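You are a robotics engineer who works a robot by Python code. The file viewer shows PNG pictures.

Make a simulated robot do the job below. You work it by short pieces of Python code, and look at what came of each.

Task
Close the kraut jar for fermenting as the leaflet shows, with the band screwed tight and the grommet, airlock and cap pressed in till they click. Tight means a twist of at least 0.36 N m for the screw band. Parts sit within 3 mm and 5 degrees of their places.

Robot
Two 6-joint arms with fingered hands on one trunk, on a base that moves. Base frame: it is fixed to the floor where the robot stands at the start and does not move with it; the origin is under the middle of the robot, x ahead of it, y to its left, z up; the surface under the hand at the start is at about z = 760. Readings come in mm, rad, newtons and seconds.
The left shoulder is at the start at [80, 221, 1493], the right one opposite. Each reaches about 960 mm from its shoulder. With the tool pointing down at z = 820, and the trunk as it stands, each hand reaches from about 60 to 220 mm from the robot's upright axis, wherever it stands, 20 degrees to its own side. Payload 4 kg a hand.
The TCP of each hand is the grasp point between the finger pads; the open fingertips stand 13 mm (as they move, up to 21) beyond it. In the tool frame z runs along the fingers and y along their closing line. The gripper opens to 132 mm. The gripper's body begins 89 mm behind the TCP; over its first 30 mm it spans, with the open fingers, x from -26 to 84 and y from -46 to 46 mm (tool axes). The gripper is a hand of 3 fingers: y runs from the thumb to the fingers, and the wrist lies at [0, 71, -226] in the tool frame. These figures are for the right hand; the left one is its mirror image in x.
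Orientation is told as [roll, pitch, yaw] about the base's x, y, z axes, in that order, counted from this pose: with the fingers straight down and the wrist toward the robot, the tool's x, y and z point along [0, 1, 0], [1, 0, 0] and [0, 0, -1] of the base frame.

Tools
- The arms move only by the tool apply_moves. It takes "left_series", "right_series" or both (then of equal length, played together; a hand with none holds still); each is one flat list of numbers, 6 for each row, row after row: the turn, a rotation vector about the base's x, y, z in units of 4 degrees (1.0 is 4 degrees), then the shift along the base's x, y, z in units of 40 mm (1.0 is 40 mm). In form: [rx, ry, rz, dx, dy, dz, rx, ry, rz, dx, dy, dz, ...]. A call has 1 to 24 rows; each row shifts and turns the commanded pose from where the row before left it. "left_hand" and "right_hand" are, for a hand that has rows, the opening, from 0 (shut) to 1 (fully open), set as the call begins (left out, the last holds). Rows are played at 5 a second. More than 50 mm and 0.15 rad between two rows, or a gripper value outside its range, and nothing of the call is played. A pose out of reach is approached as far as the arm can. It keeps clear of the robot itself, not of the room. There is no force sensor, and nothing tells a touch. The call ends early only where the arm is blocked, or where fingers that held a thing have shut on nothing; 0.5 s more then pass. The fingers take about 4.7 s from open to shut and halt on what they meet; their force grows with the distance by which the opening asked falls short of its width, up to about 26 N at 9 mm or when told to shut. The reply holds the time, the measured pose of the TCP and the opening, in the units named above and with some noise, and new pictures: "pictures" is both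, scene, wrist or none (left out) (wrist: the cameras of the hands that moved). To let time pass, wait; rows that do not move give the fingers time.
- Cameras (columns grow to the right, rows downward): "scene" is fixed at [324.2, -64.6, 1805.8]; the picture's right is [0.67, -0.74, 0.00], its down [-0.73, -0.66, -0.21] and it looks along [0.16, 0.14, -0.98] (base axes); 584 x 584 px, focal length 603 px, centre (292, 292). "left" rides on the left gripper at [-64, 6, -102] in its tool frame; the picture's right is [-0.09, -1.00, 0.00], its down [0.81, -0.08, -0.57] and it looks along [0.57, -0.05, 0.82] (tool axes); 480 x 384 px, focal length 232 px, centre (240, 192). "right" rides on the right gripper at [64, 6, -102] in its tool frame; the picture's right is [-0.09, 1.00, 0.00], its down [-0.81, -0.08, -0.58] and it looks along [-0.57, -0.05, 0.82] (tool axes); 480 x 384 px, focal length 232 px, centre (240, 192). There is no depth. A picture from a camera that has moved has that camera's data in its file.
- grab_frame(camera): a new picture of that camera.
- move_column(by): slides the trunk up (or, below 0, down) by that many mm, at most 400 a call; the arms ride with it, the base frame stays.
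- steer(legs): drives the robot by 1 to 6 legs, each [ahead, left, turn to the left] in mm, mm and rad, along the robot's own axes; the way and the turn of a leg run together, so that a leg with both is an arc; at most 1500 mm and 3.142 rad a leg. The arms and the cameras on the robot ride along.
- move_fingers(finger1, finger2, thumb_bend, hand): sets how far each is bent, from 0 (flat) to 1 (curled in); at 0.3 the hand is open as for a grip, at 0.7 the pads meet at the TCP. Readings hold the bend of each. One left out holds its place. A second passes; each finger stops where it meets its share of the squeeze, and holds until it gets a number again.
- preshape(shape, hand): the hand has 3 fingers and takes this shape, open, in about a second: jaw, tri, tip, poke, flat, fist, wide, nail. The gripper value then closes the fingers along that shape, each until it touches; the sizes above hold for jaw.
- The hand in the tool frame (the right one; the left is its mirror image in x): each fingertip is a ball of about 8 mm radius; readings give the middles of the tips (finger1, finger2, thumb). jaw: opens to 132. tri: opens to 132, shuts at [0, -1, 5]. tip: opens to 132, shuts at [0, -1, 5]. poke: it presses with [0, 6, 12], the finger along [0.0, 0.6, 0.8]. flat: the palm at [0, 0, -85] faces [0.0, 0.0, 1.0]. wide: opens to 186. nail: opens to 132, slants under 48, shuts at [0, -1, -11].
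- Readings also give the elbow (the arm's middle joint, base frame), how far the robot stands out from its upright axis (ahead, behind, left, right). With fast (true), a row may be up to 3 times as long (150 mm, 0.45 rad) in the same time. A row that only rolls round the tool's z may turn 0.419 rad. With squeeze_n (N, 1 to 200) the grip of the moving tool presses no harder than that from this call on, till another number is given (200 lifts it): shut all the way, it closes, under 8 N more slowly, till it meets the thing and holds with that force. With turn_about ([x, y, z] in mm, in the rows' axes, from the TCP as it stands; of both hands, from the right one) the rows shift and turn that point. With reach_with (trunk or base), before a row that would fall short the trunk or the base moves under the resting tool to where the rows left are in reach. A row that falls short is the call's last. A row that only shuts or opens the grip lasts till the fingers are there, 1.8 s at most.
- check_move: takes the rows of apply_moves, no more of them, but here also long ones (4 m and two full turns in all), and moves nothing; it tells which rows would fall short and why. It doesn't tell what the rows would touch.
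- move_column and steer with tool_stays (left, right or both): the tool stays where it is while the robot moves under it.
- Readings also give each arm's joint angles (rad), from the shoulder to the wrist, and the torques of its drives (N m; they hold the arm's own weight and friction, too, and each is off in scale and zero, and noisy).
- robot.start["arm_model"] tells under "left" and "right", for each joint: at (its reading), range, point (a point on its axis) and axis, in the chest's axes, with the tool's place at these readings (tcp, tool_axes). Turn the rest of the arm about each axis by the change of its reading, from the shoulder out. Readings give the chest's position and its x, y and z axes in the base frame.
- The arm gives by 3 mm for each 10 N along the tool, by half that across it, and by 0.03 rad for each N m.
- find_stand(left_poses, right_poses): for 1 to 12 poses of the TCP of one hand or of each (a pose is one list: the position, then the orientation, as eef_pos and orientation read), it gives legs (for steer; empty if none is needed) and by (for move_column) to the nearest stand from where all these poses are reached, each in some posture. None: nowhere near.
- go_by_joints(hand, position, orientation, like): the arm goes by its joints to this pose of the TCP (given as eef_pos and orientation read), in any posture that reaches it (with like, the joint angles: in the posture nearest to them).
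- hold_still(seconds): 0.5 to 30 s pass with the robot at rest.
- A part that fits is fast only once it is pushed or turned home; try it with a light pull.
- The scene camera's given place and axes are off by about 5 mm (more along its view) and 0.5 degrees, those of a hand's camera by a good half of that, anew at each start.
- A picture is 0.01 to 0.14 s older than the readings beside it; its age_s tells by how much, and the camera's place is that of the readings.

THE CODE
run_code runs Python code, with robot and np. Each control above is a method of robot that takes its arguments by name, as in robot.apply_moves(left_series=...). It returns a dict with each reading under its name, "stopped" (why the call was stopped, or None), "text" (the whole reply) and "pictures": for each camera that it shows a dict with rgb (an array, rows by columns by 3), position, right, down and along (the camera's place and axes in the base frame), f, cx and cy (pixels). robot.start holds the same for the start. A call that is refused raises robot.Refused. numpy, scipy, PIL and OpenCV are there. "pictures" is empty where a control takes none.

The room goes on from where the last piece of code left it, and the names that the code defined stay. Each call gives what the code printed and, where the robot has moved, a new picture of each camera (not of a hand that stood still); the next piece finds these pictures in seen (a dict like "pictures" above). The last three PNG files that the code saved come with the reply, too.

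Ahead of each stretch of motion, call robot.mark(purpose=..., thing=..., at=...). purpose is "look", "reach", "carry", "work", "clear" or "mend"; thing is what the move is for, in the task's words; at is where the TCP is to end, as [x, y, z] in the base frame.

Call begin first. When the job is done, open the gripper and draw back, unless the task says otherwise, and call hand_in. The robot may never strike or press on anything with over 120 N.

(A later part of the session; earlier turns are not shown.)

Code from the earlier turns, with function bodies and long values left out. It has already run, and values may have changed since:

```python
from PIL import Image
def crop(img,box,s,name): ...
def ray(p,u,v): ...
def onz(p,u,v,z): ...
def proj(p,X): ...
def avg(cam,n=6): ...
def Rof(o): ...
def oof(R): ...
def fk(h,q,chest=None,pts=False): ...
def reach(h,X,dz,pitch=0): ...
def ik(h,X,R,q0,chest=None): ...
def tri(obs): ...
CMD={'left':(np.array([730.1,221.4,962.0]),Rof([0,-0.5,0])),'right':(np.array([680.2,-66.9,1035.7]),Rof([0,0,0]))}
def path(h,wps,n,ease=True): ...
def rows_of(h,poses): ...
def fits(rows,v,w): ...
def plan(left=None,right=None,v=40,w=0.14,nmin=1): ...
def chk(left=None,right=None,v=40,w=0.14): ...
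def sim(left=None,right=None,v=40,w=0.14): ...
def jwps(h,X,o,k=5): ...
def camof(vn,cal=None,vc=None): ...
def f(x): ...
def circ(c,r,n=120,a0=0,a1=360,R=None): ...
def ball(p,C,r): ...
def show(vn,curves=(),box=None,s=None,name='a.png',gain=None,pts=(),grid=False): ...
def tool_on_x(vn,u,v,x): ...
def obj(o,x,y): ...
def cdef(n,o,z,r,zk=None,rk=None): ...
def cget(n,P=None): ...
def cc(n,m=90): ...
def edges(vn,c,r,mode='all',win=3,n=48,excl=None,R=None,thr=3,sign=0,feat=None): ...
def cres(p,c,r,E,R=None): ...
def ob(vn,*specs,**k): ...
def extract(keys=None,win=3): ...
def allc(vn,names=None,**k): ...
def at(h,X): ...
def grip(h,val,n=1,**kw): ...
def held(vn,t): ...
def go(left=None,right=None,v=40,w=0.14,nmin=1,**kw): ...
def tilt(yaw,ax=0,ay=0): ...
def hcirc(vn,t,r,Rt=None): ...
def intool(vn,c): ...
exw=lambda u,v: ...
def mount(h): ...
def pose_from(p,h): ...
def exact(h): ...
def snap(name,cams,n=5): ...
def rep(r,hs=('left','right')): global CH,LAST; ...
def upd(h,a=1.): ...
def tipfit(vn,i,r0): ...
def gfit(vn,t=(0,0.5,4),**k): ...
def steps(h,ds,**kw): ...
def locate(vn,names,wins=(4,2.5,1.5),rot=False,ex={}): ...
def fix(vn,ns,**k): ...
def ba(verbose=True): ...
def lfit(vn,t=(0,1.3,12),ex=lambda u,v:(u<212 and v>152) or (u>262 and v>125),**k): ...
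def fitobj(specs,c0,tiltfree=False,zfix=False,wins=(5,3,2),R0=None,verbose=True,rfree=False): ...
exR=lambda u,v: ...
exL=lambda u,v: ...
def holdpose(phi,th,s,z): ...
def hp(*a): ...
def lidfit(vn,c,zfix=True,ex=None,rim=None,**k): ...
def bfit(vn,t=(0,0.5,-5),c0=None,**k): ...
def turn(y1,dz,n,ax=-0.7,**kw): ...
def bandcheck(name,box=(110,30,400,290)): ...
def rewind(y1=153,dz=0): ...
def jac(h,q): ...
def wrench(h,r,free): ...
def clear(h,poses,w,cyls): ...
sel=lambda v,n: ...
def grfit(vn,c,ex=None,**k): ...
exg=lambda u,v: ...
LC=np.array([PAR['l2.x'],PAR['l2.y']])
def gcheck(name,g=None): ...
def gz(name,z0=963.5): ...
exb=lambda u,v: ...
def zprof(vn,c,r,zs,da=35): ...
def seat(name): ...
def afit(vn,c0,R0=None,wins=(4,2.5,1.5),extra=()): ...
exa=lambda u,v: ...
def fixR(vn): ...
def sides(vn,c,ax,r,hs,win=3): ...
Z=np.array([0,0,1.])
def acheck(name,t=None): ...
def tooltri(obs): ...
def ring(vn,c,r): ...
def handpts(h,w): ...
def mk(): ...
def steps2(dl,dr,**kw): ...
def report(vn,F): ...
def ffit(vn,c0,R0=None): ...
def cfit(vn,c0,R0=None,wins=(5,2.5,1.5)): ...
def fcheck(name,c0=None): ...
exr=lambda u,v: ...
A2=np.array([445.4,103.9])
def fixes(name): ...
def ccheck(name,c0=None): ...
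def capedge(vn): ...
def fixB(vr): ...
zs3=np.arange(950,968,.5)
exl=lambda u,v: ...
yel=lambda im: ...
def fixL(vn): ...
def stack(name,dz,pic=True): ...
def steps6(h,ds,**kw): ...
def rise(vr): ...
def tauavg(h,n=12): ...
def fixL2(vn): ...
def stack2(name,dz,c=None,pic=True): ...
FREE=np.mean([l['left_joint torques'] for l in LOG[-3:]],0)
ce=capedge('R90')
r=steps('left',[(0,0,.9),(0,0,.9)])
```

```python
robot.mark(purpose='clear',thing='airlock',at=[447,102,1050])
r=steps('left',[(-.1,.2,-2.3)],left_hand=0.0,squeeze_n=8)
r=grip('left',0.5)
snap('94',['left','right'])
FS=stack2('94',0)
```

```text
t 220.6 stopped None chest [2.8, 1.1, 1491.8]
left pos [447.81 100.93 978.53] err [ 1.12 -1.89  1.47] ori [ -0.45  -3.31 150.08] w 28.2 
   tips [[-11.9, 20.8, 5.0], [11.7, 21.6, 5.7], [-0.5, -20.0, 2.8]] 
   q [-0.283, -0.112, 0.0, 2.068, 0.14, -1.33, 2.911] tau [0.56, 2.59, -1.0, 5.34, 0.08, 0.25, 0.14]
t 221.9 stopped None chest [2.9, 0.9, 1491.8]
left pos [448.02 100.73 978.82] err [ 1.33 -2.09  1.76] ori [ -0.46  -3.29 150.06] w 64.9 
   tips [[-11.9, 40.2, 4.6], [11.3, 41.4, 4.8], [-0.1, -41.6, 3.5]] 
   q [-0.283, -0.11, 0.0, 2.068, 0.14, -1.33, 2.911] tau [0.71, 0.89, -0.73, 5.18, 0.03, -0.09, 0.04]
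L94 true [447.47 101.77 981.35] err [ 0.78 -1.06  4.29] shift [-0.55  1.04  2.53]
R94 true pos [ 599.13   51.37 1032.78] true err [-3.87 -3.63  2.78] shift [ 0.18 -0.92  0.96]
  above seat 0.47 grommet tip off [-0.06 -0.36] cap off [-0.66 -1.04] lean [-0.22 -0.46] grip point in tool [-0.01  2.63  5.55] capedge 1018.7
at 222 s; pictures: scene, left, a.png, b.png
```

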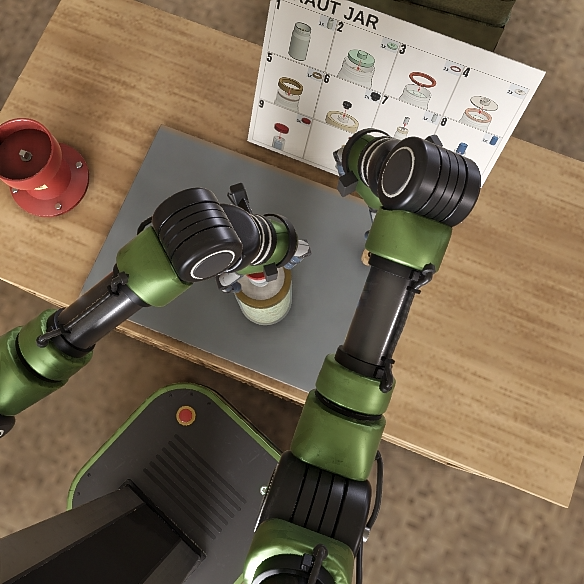

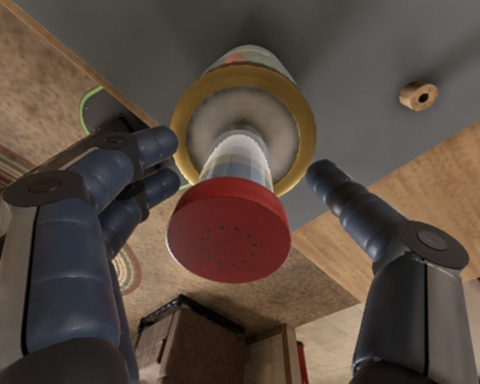

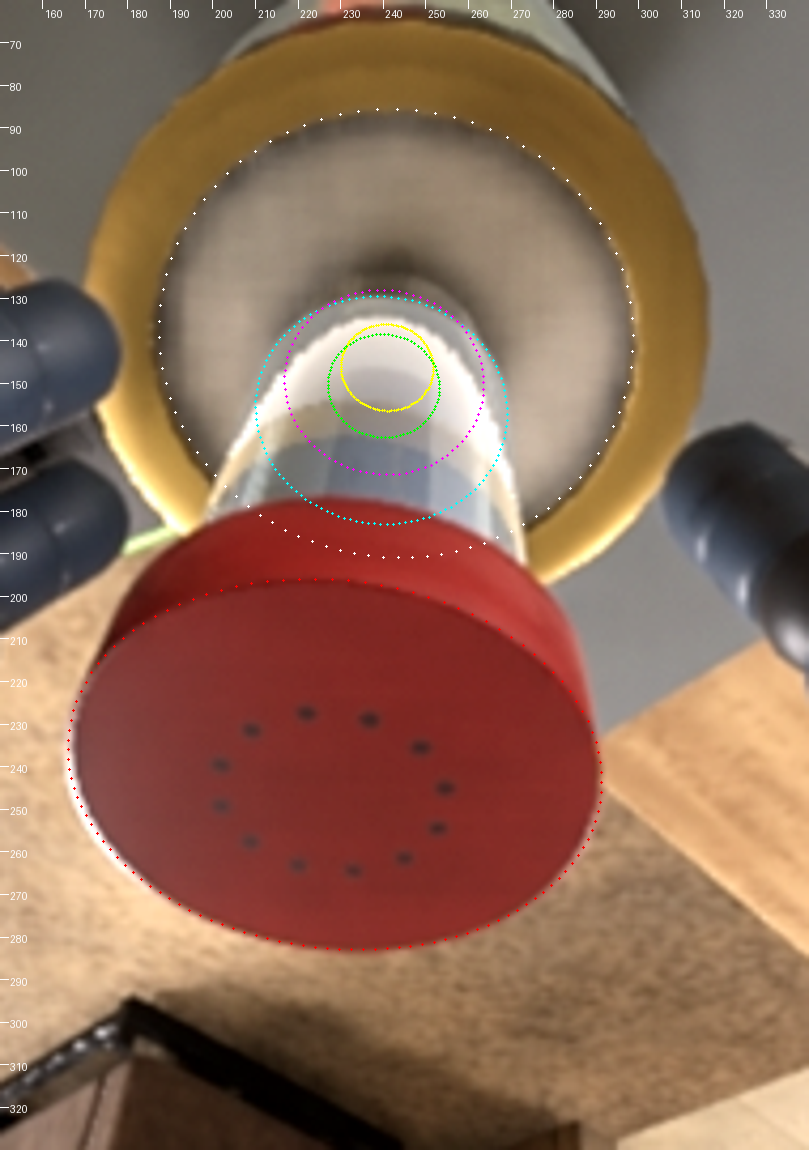

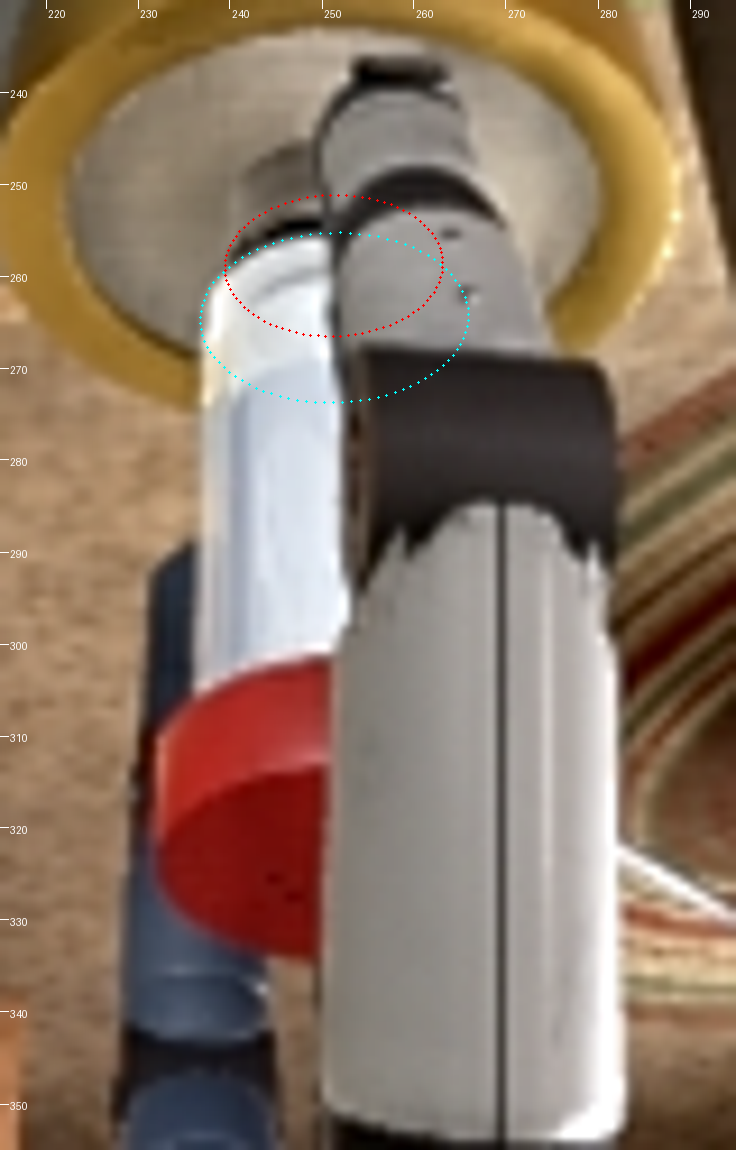

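```python
X0=CMD['left'][0]; u_=np.array([.48,.877,0])
PL=[(X0+u_*14+[0,0,35],tuple(np.degrees(oof(CMD['left'][1])))),(X0+u_*60+[0,0,64],tilt(150,-2)),(X0+u_*150+[0,0,70],(0,0,150))]
chk(PL,None,v=28)
robot.mark(purpose='clear',thing='kraut jar',at=[float(v) for v in PL[-1][0]])
r=go(left=PL,v=28,left_hand=0.65)
snap('95',['scene','left','right'],n=8)
fixB('R95'); print([(v,rise(v),capedge(v)) for v in ('R72','R77','R84','R86','R95')]); print(zprof('R95',LC,11.8,zs3,25).round())
c=proj(camof('L95'),np.r_[LC,954.8]).ravel(); print(c)
fix('L95',['b2I','b2T:far'],ex={'b2I':lambda u,v:v>c[1]-2,'b2T':lambda u,v:abs(u-c[0])<19})
cs=[cc('a2B'),circ([*A2,1028.3],21.1),cc('b2T'),cc('b2I')]
show('R95',cs,box=(195,145,305,345),gain=1.1,grid=True)
show('L95',cs,box=(c[0]-55,c[1]-110,c[0]+55,c[1]+90),gain=1.1,grid=True,name='b.png')
show('S95',[],box=(60,0,560,440),name='c.png')
```

```text
9 every row is in reach
left fingertips at the last pose, as now bent (base frame): [[491.0, 264.0, 1044.0], [478.0, 244.0, 1044.0], [555.0, 213.0, 1045.0]]
t 224.3 stopped None chest [4.1, -0.1, 1492.3]
left pos [ 520.88  236.49 1047.65] err [2.19 2.12 0.59] ori [ -0.21  -0.23 150.09] w 85.5 
   tips [[-12.3, 49.8, 4.7], [11.9, 50.5, 4.3], [-0.1, -51.1, 3.9]] 
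   q [0.127, 0.091, 0.0, 2.054, 0.396, -1.559, 2.606] tau [0.5, 3.68, -1.06, 4.34, 0.07, -0.12, 0.07]
R95 true pos [ 599.33   51.59 1033.02] true err [-3.67 -3.41  3.02] shift [ 0.37 -0.97  1.32]
[('R72', 0.4, 1012.0), ('R77', 0.2, 1018.6), ('R84', 0.2, 1018.4), ('R86', 1.9, 1020.0), ('R95', 0.6, 1018.8)]
[ 99.  98.  98.  99. 103. 110. 118. 126. 134. 138. 126. 100.  73.  50.
  32.  22.  33.  54.  79. 108. 135. 153. 154. 152. 149. 145. 140. 134.
 126. 121. 123. 130. 140. 150. 159. 163.]
[230.82 243.34]
L95 true pos [ 519.73  235.   1050.69] true err [1.04 0.62 3.64] shift [-1.15 -1.49  3.05]
at 224 s; pictures: scene, left, a.png, b.png, c.png
```

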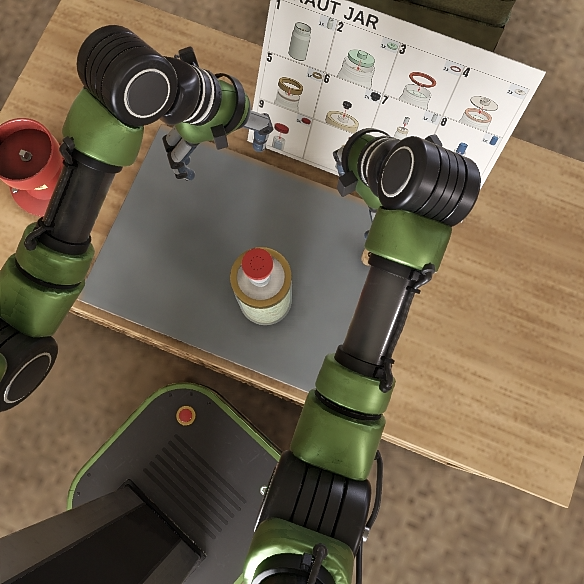

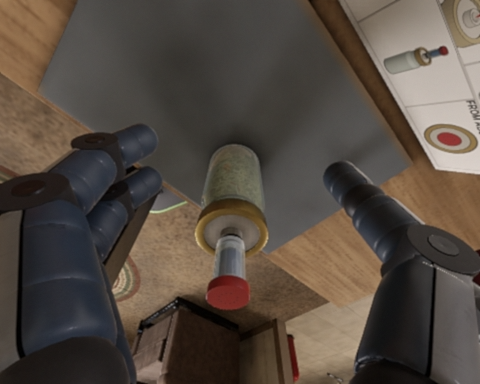

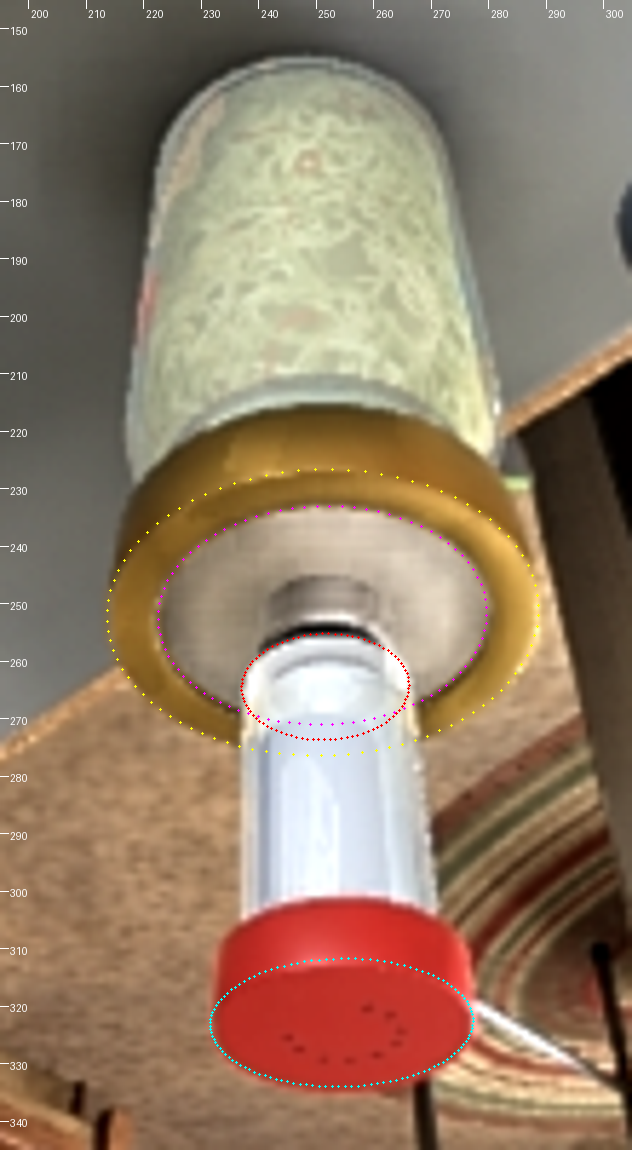

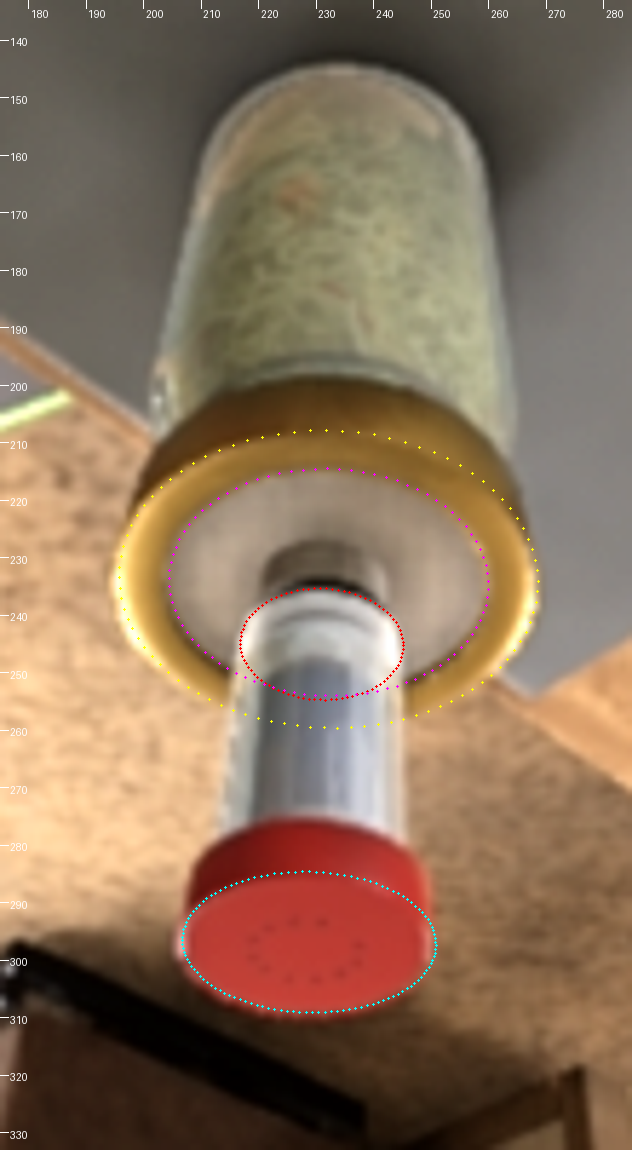

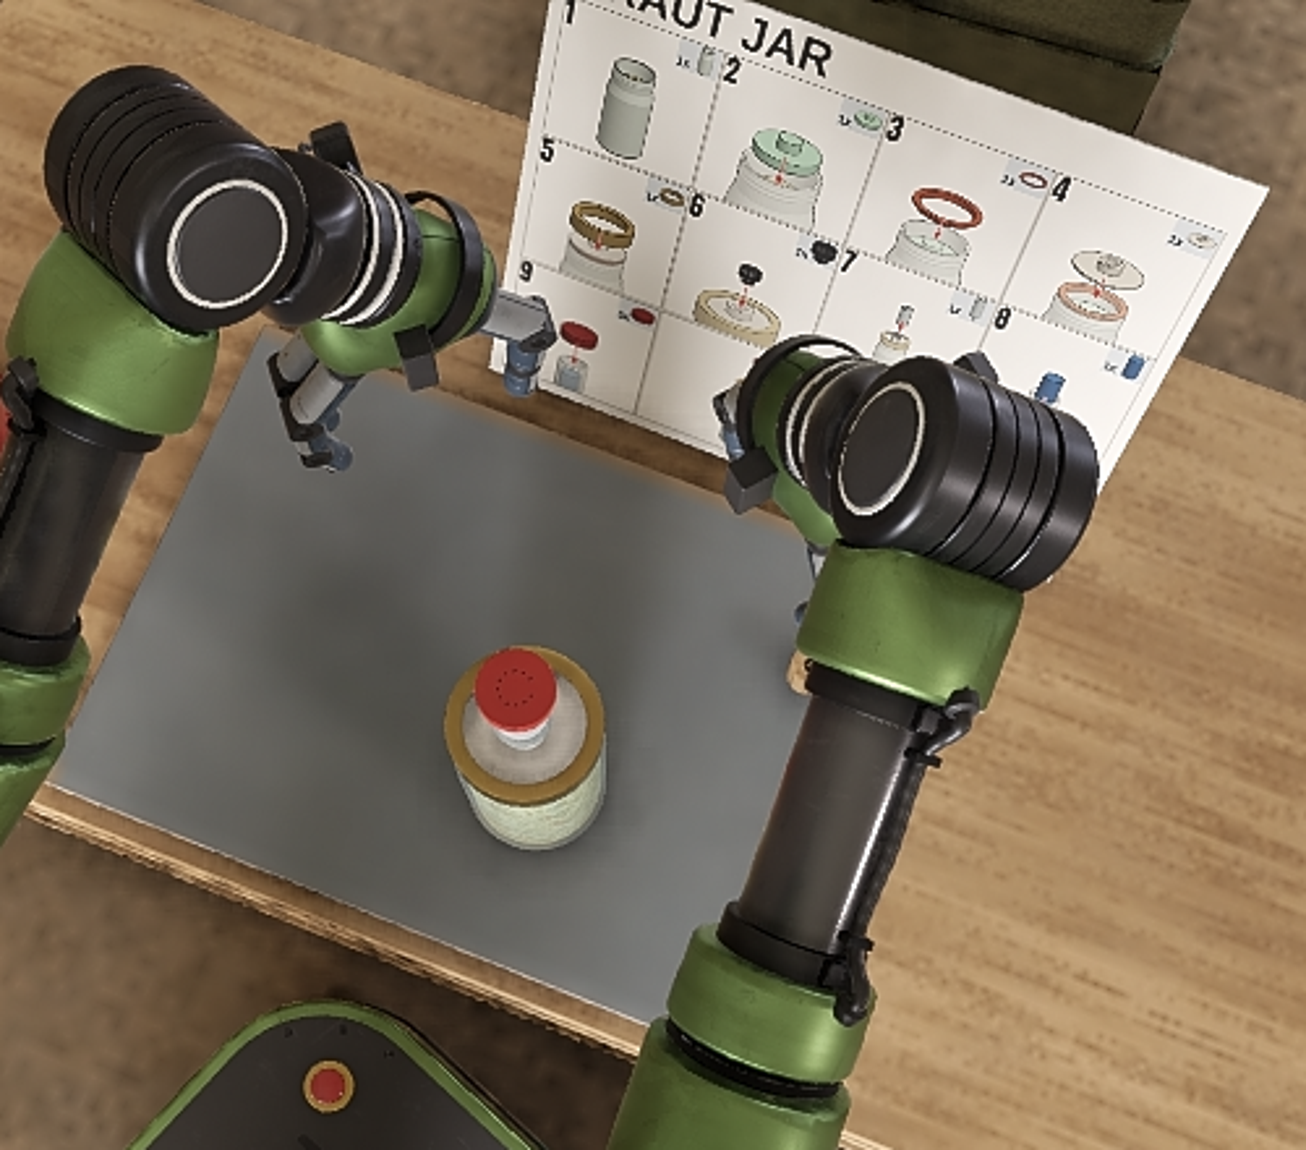

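```python
hs=[979,983,987,991,995,999,1003]
for vn in ('R95','L95'):
    a,lat=sides(vn,np.r_[A2,0],Z,17.3,[975,985,995,1003],1.3); print(vn,'airlock',a.T[1:],lat)
    for off in ([1,2.2],[0,0]):
        s,lat=sides(vn,np.r_[A2+off,0],Z,11.4,hs,1.6); print('  float',s.T[1]+lat[:2]@off,s.T[2])
F=fitobj([(v,65.3,21.1,'far',dict(n=90,thr=1)) for v in ('R95','L95')]+[(v,55.4,21.19,'near',dict(n=90,thr=1)) for v in ('R95','L95')]+[(v,0,16.8,'near',dict(n=90,thr=1,sign=-1)) for v in ('R95','L95')],np.r_[A2,963],tiltfree=True,wins=(2.5,1.5))
ims=[show('R72',[],box=(228,245,280,315),s=11,gain=2.5,name=None),show('R95',[],box=(228,245,280,315),s=11,gain=2.5,name=None)]
W=Image.new('RGB',(1144,770)); W.paste(ims[0],(0,0)); W.paste(ims[1],(572,0)); W.save('a.png')
ims=[show('L71',[circ([446.4,106.2,976.5],11.4)],box=(213,222,265,292),s=11,gain=1.3,name=None),show('L95',[circ([446.4,106.2,976.5],11.4)],box=(204,222,256,292),s=11,gain=1.3,name=None)]
W=Image.new('RGB',(1144,770)); W.paste(ims[0],(0,0)); W.paste(ims[1],(572,0)); W.save('b.png')
```

```text
R95 airlock [[ 0.38  0.5   0.58  0.63]
 [17.28 17.25 17.23 17.23]] [-0.34 -0.94  0.  ]
  float [-1.94 -2.06 -1.91 -1.86 -1.96 -2.06 -1.79] [11.53 11.4  11.5  11.6  11.45 11.35 11.58]
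  float [0.2  0.25 0.1  0.   0.08 0.15 0.25] [11.45 11.5  11.35 11.3  11.38 11.5  11.6 ]
L95 airlock [[-0.68 -0.65 -0.23 -0.43]
 [17.23 17.2  16.93 17.28]] [ 0.88 -0.47  0.  ]
  float [ 0.25 -0.62 -0.45  0.25  0.23  0.3   0.4 ] [12.25 11.13 11.1  12.15 12.13 12.   12.  ]
  float [ 0.33 -0.55  0.5   0.23  0.28  0.4   0.25] [12.28 11.25 12.1  12.33 12.23 12.1  12.25]
fit [444.46 103.82 963.29   0.06   0.42   0.  ] [(44, 0.11, 0.38), (43, 0.32, 0.48), (35, 0.11, 0.26), (34, 0.06, 0.32), (34, 0.23, 0.23), (36, 0.14, 0.18)]
at 224 s; pictures: a.png, b.png
```

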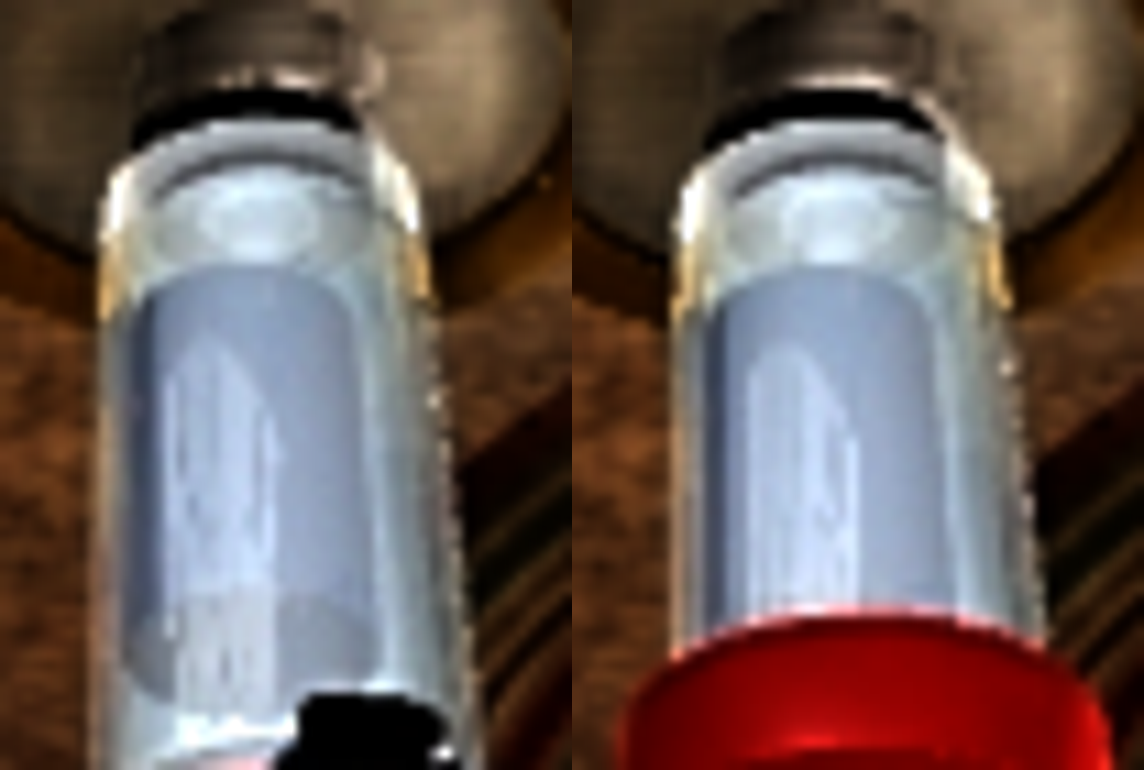

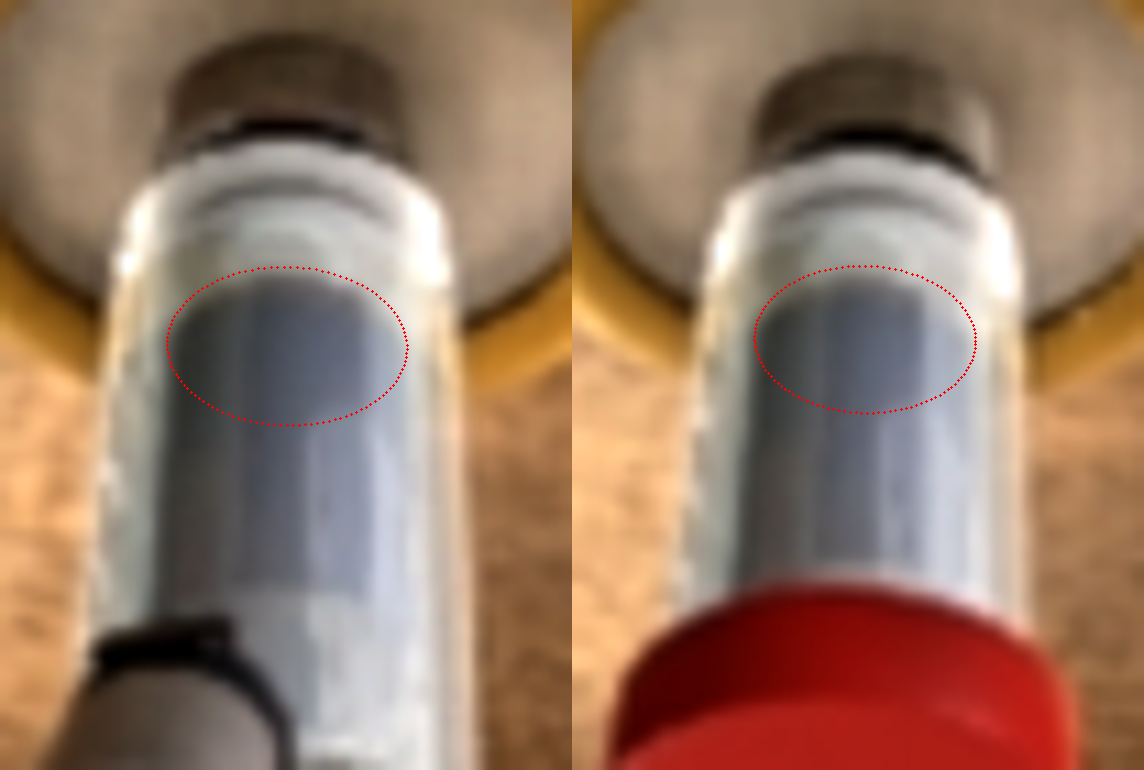

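Request:
hand_in()

```text
Handed in.
```

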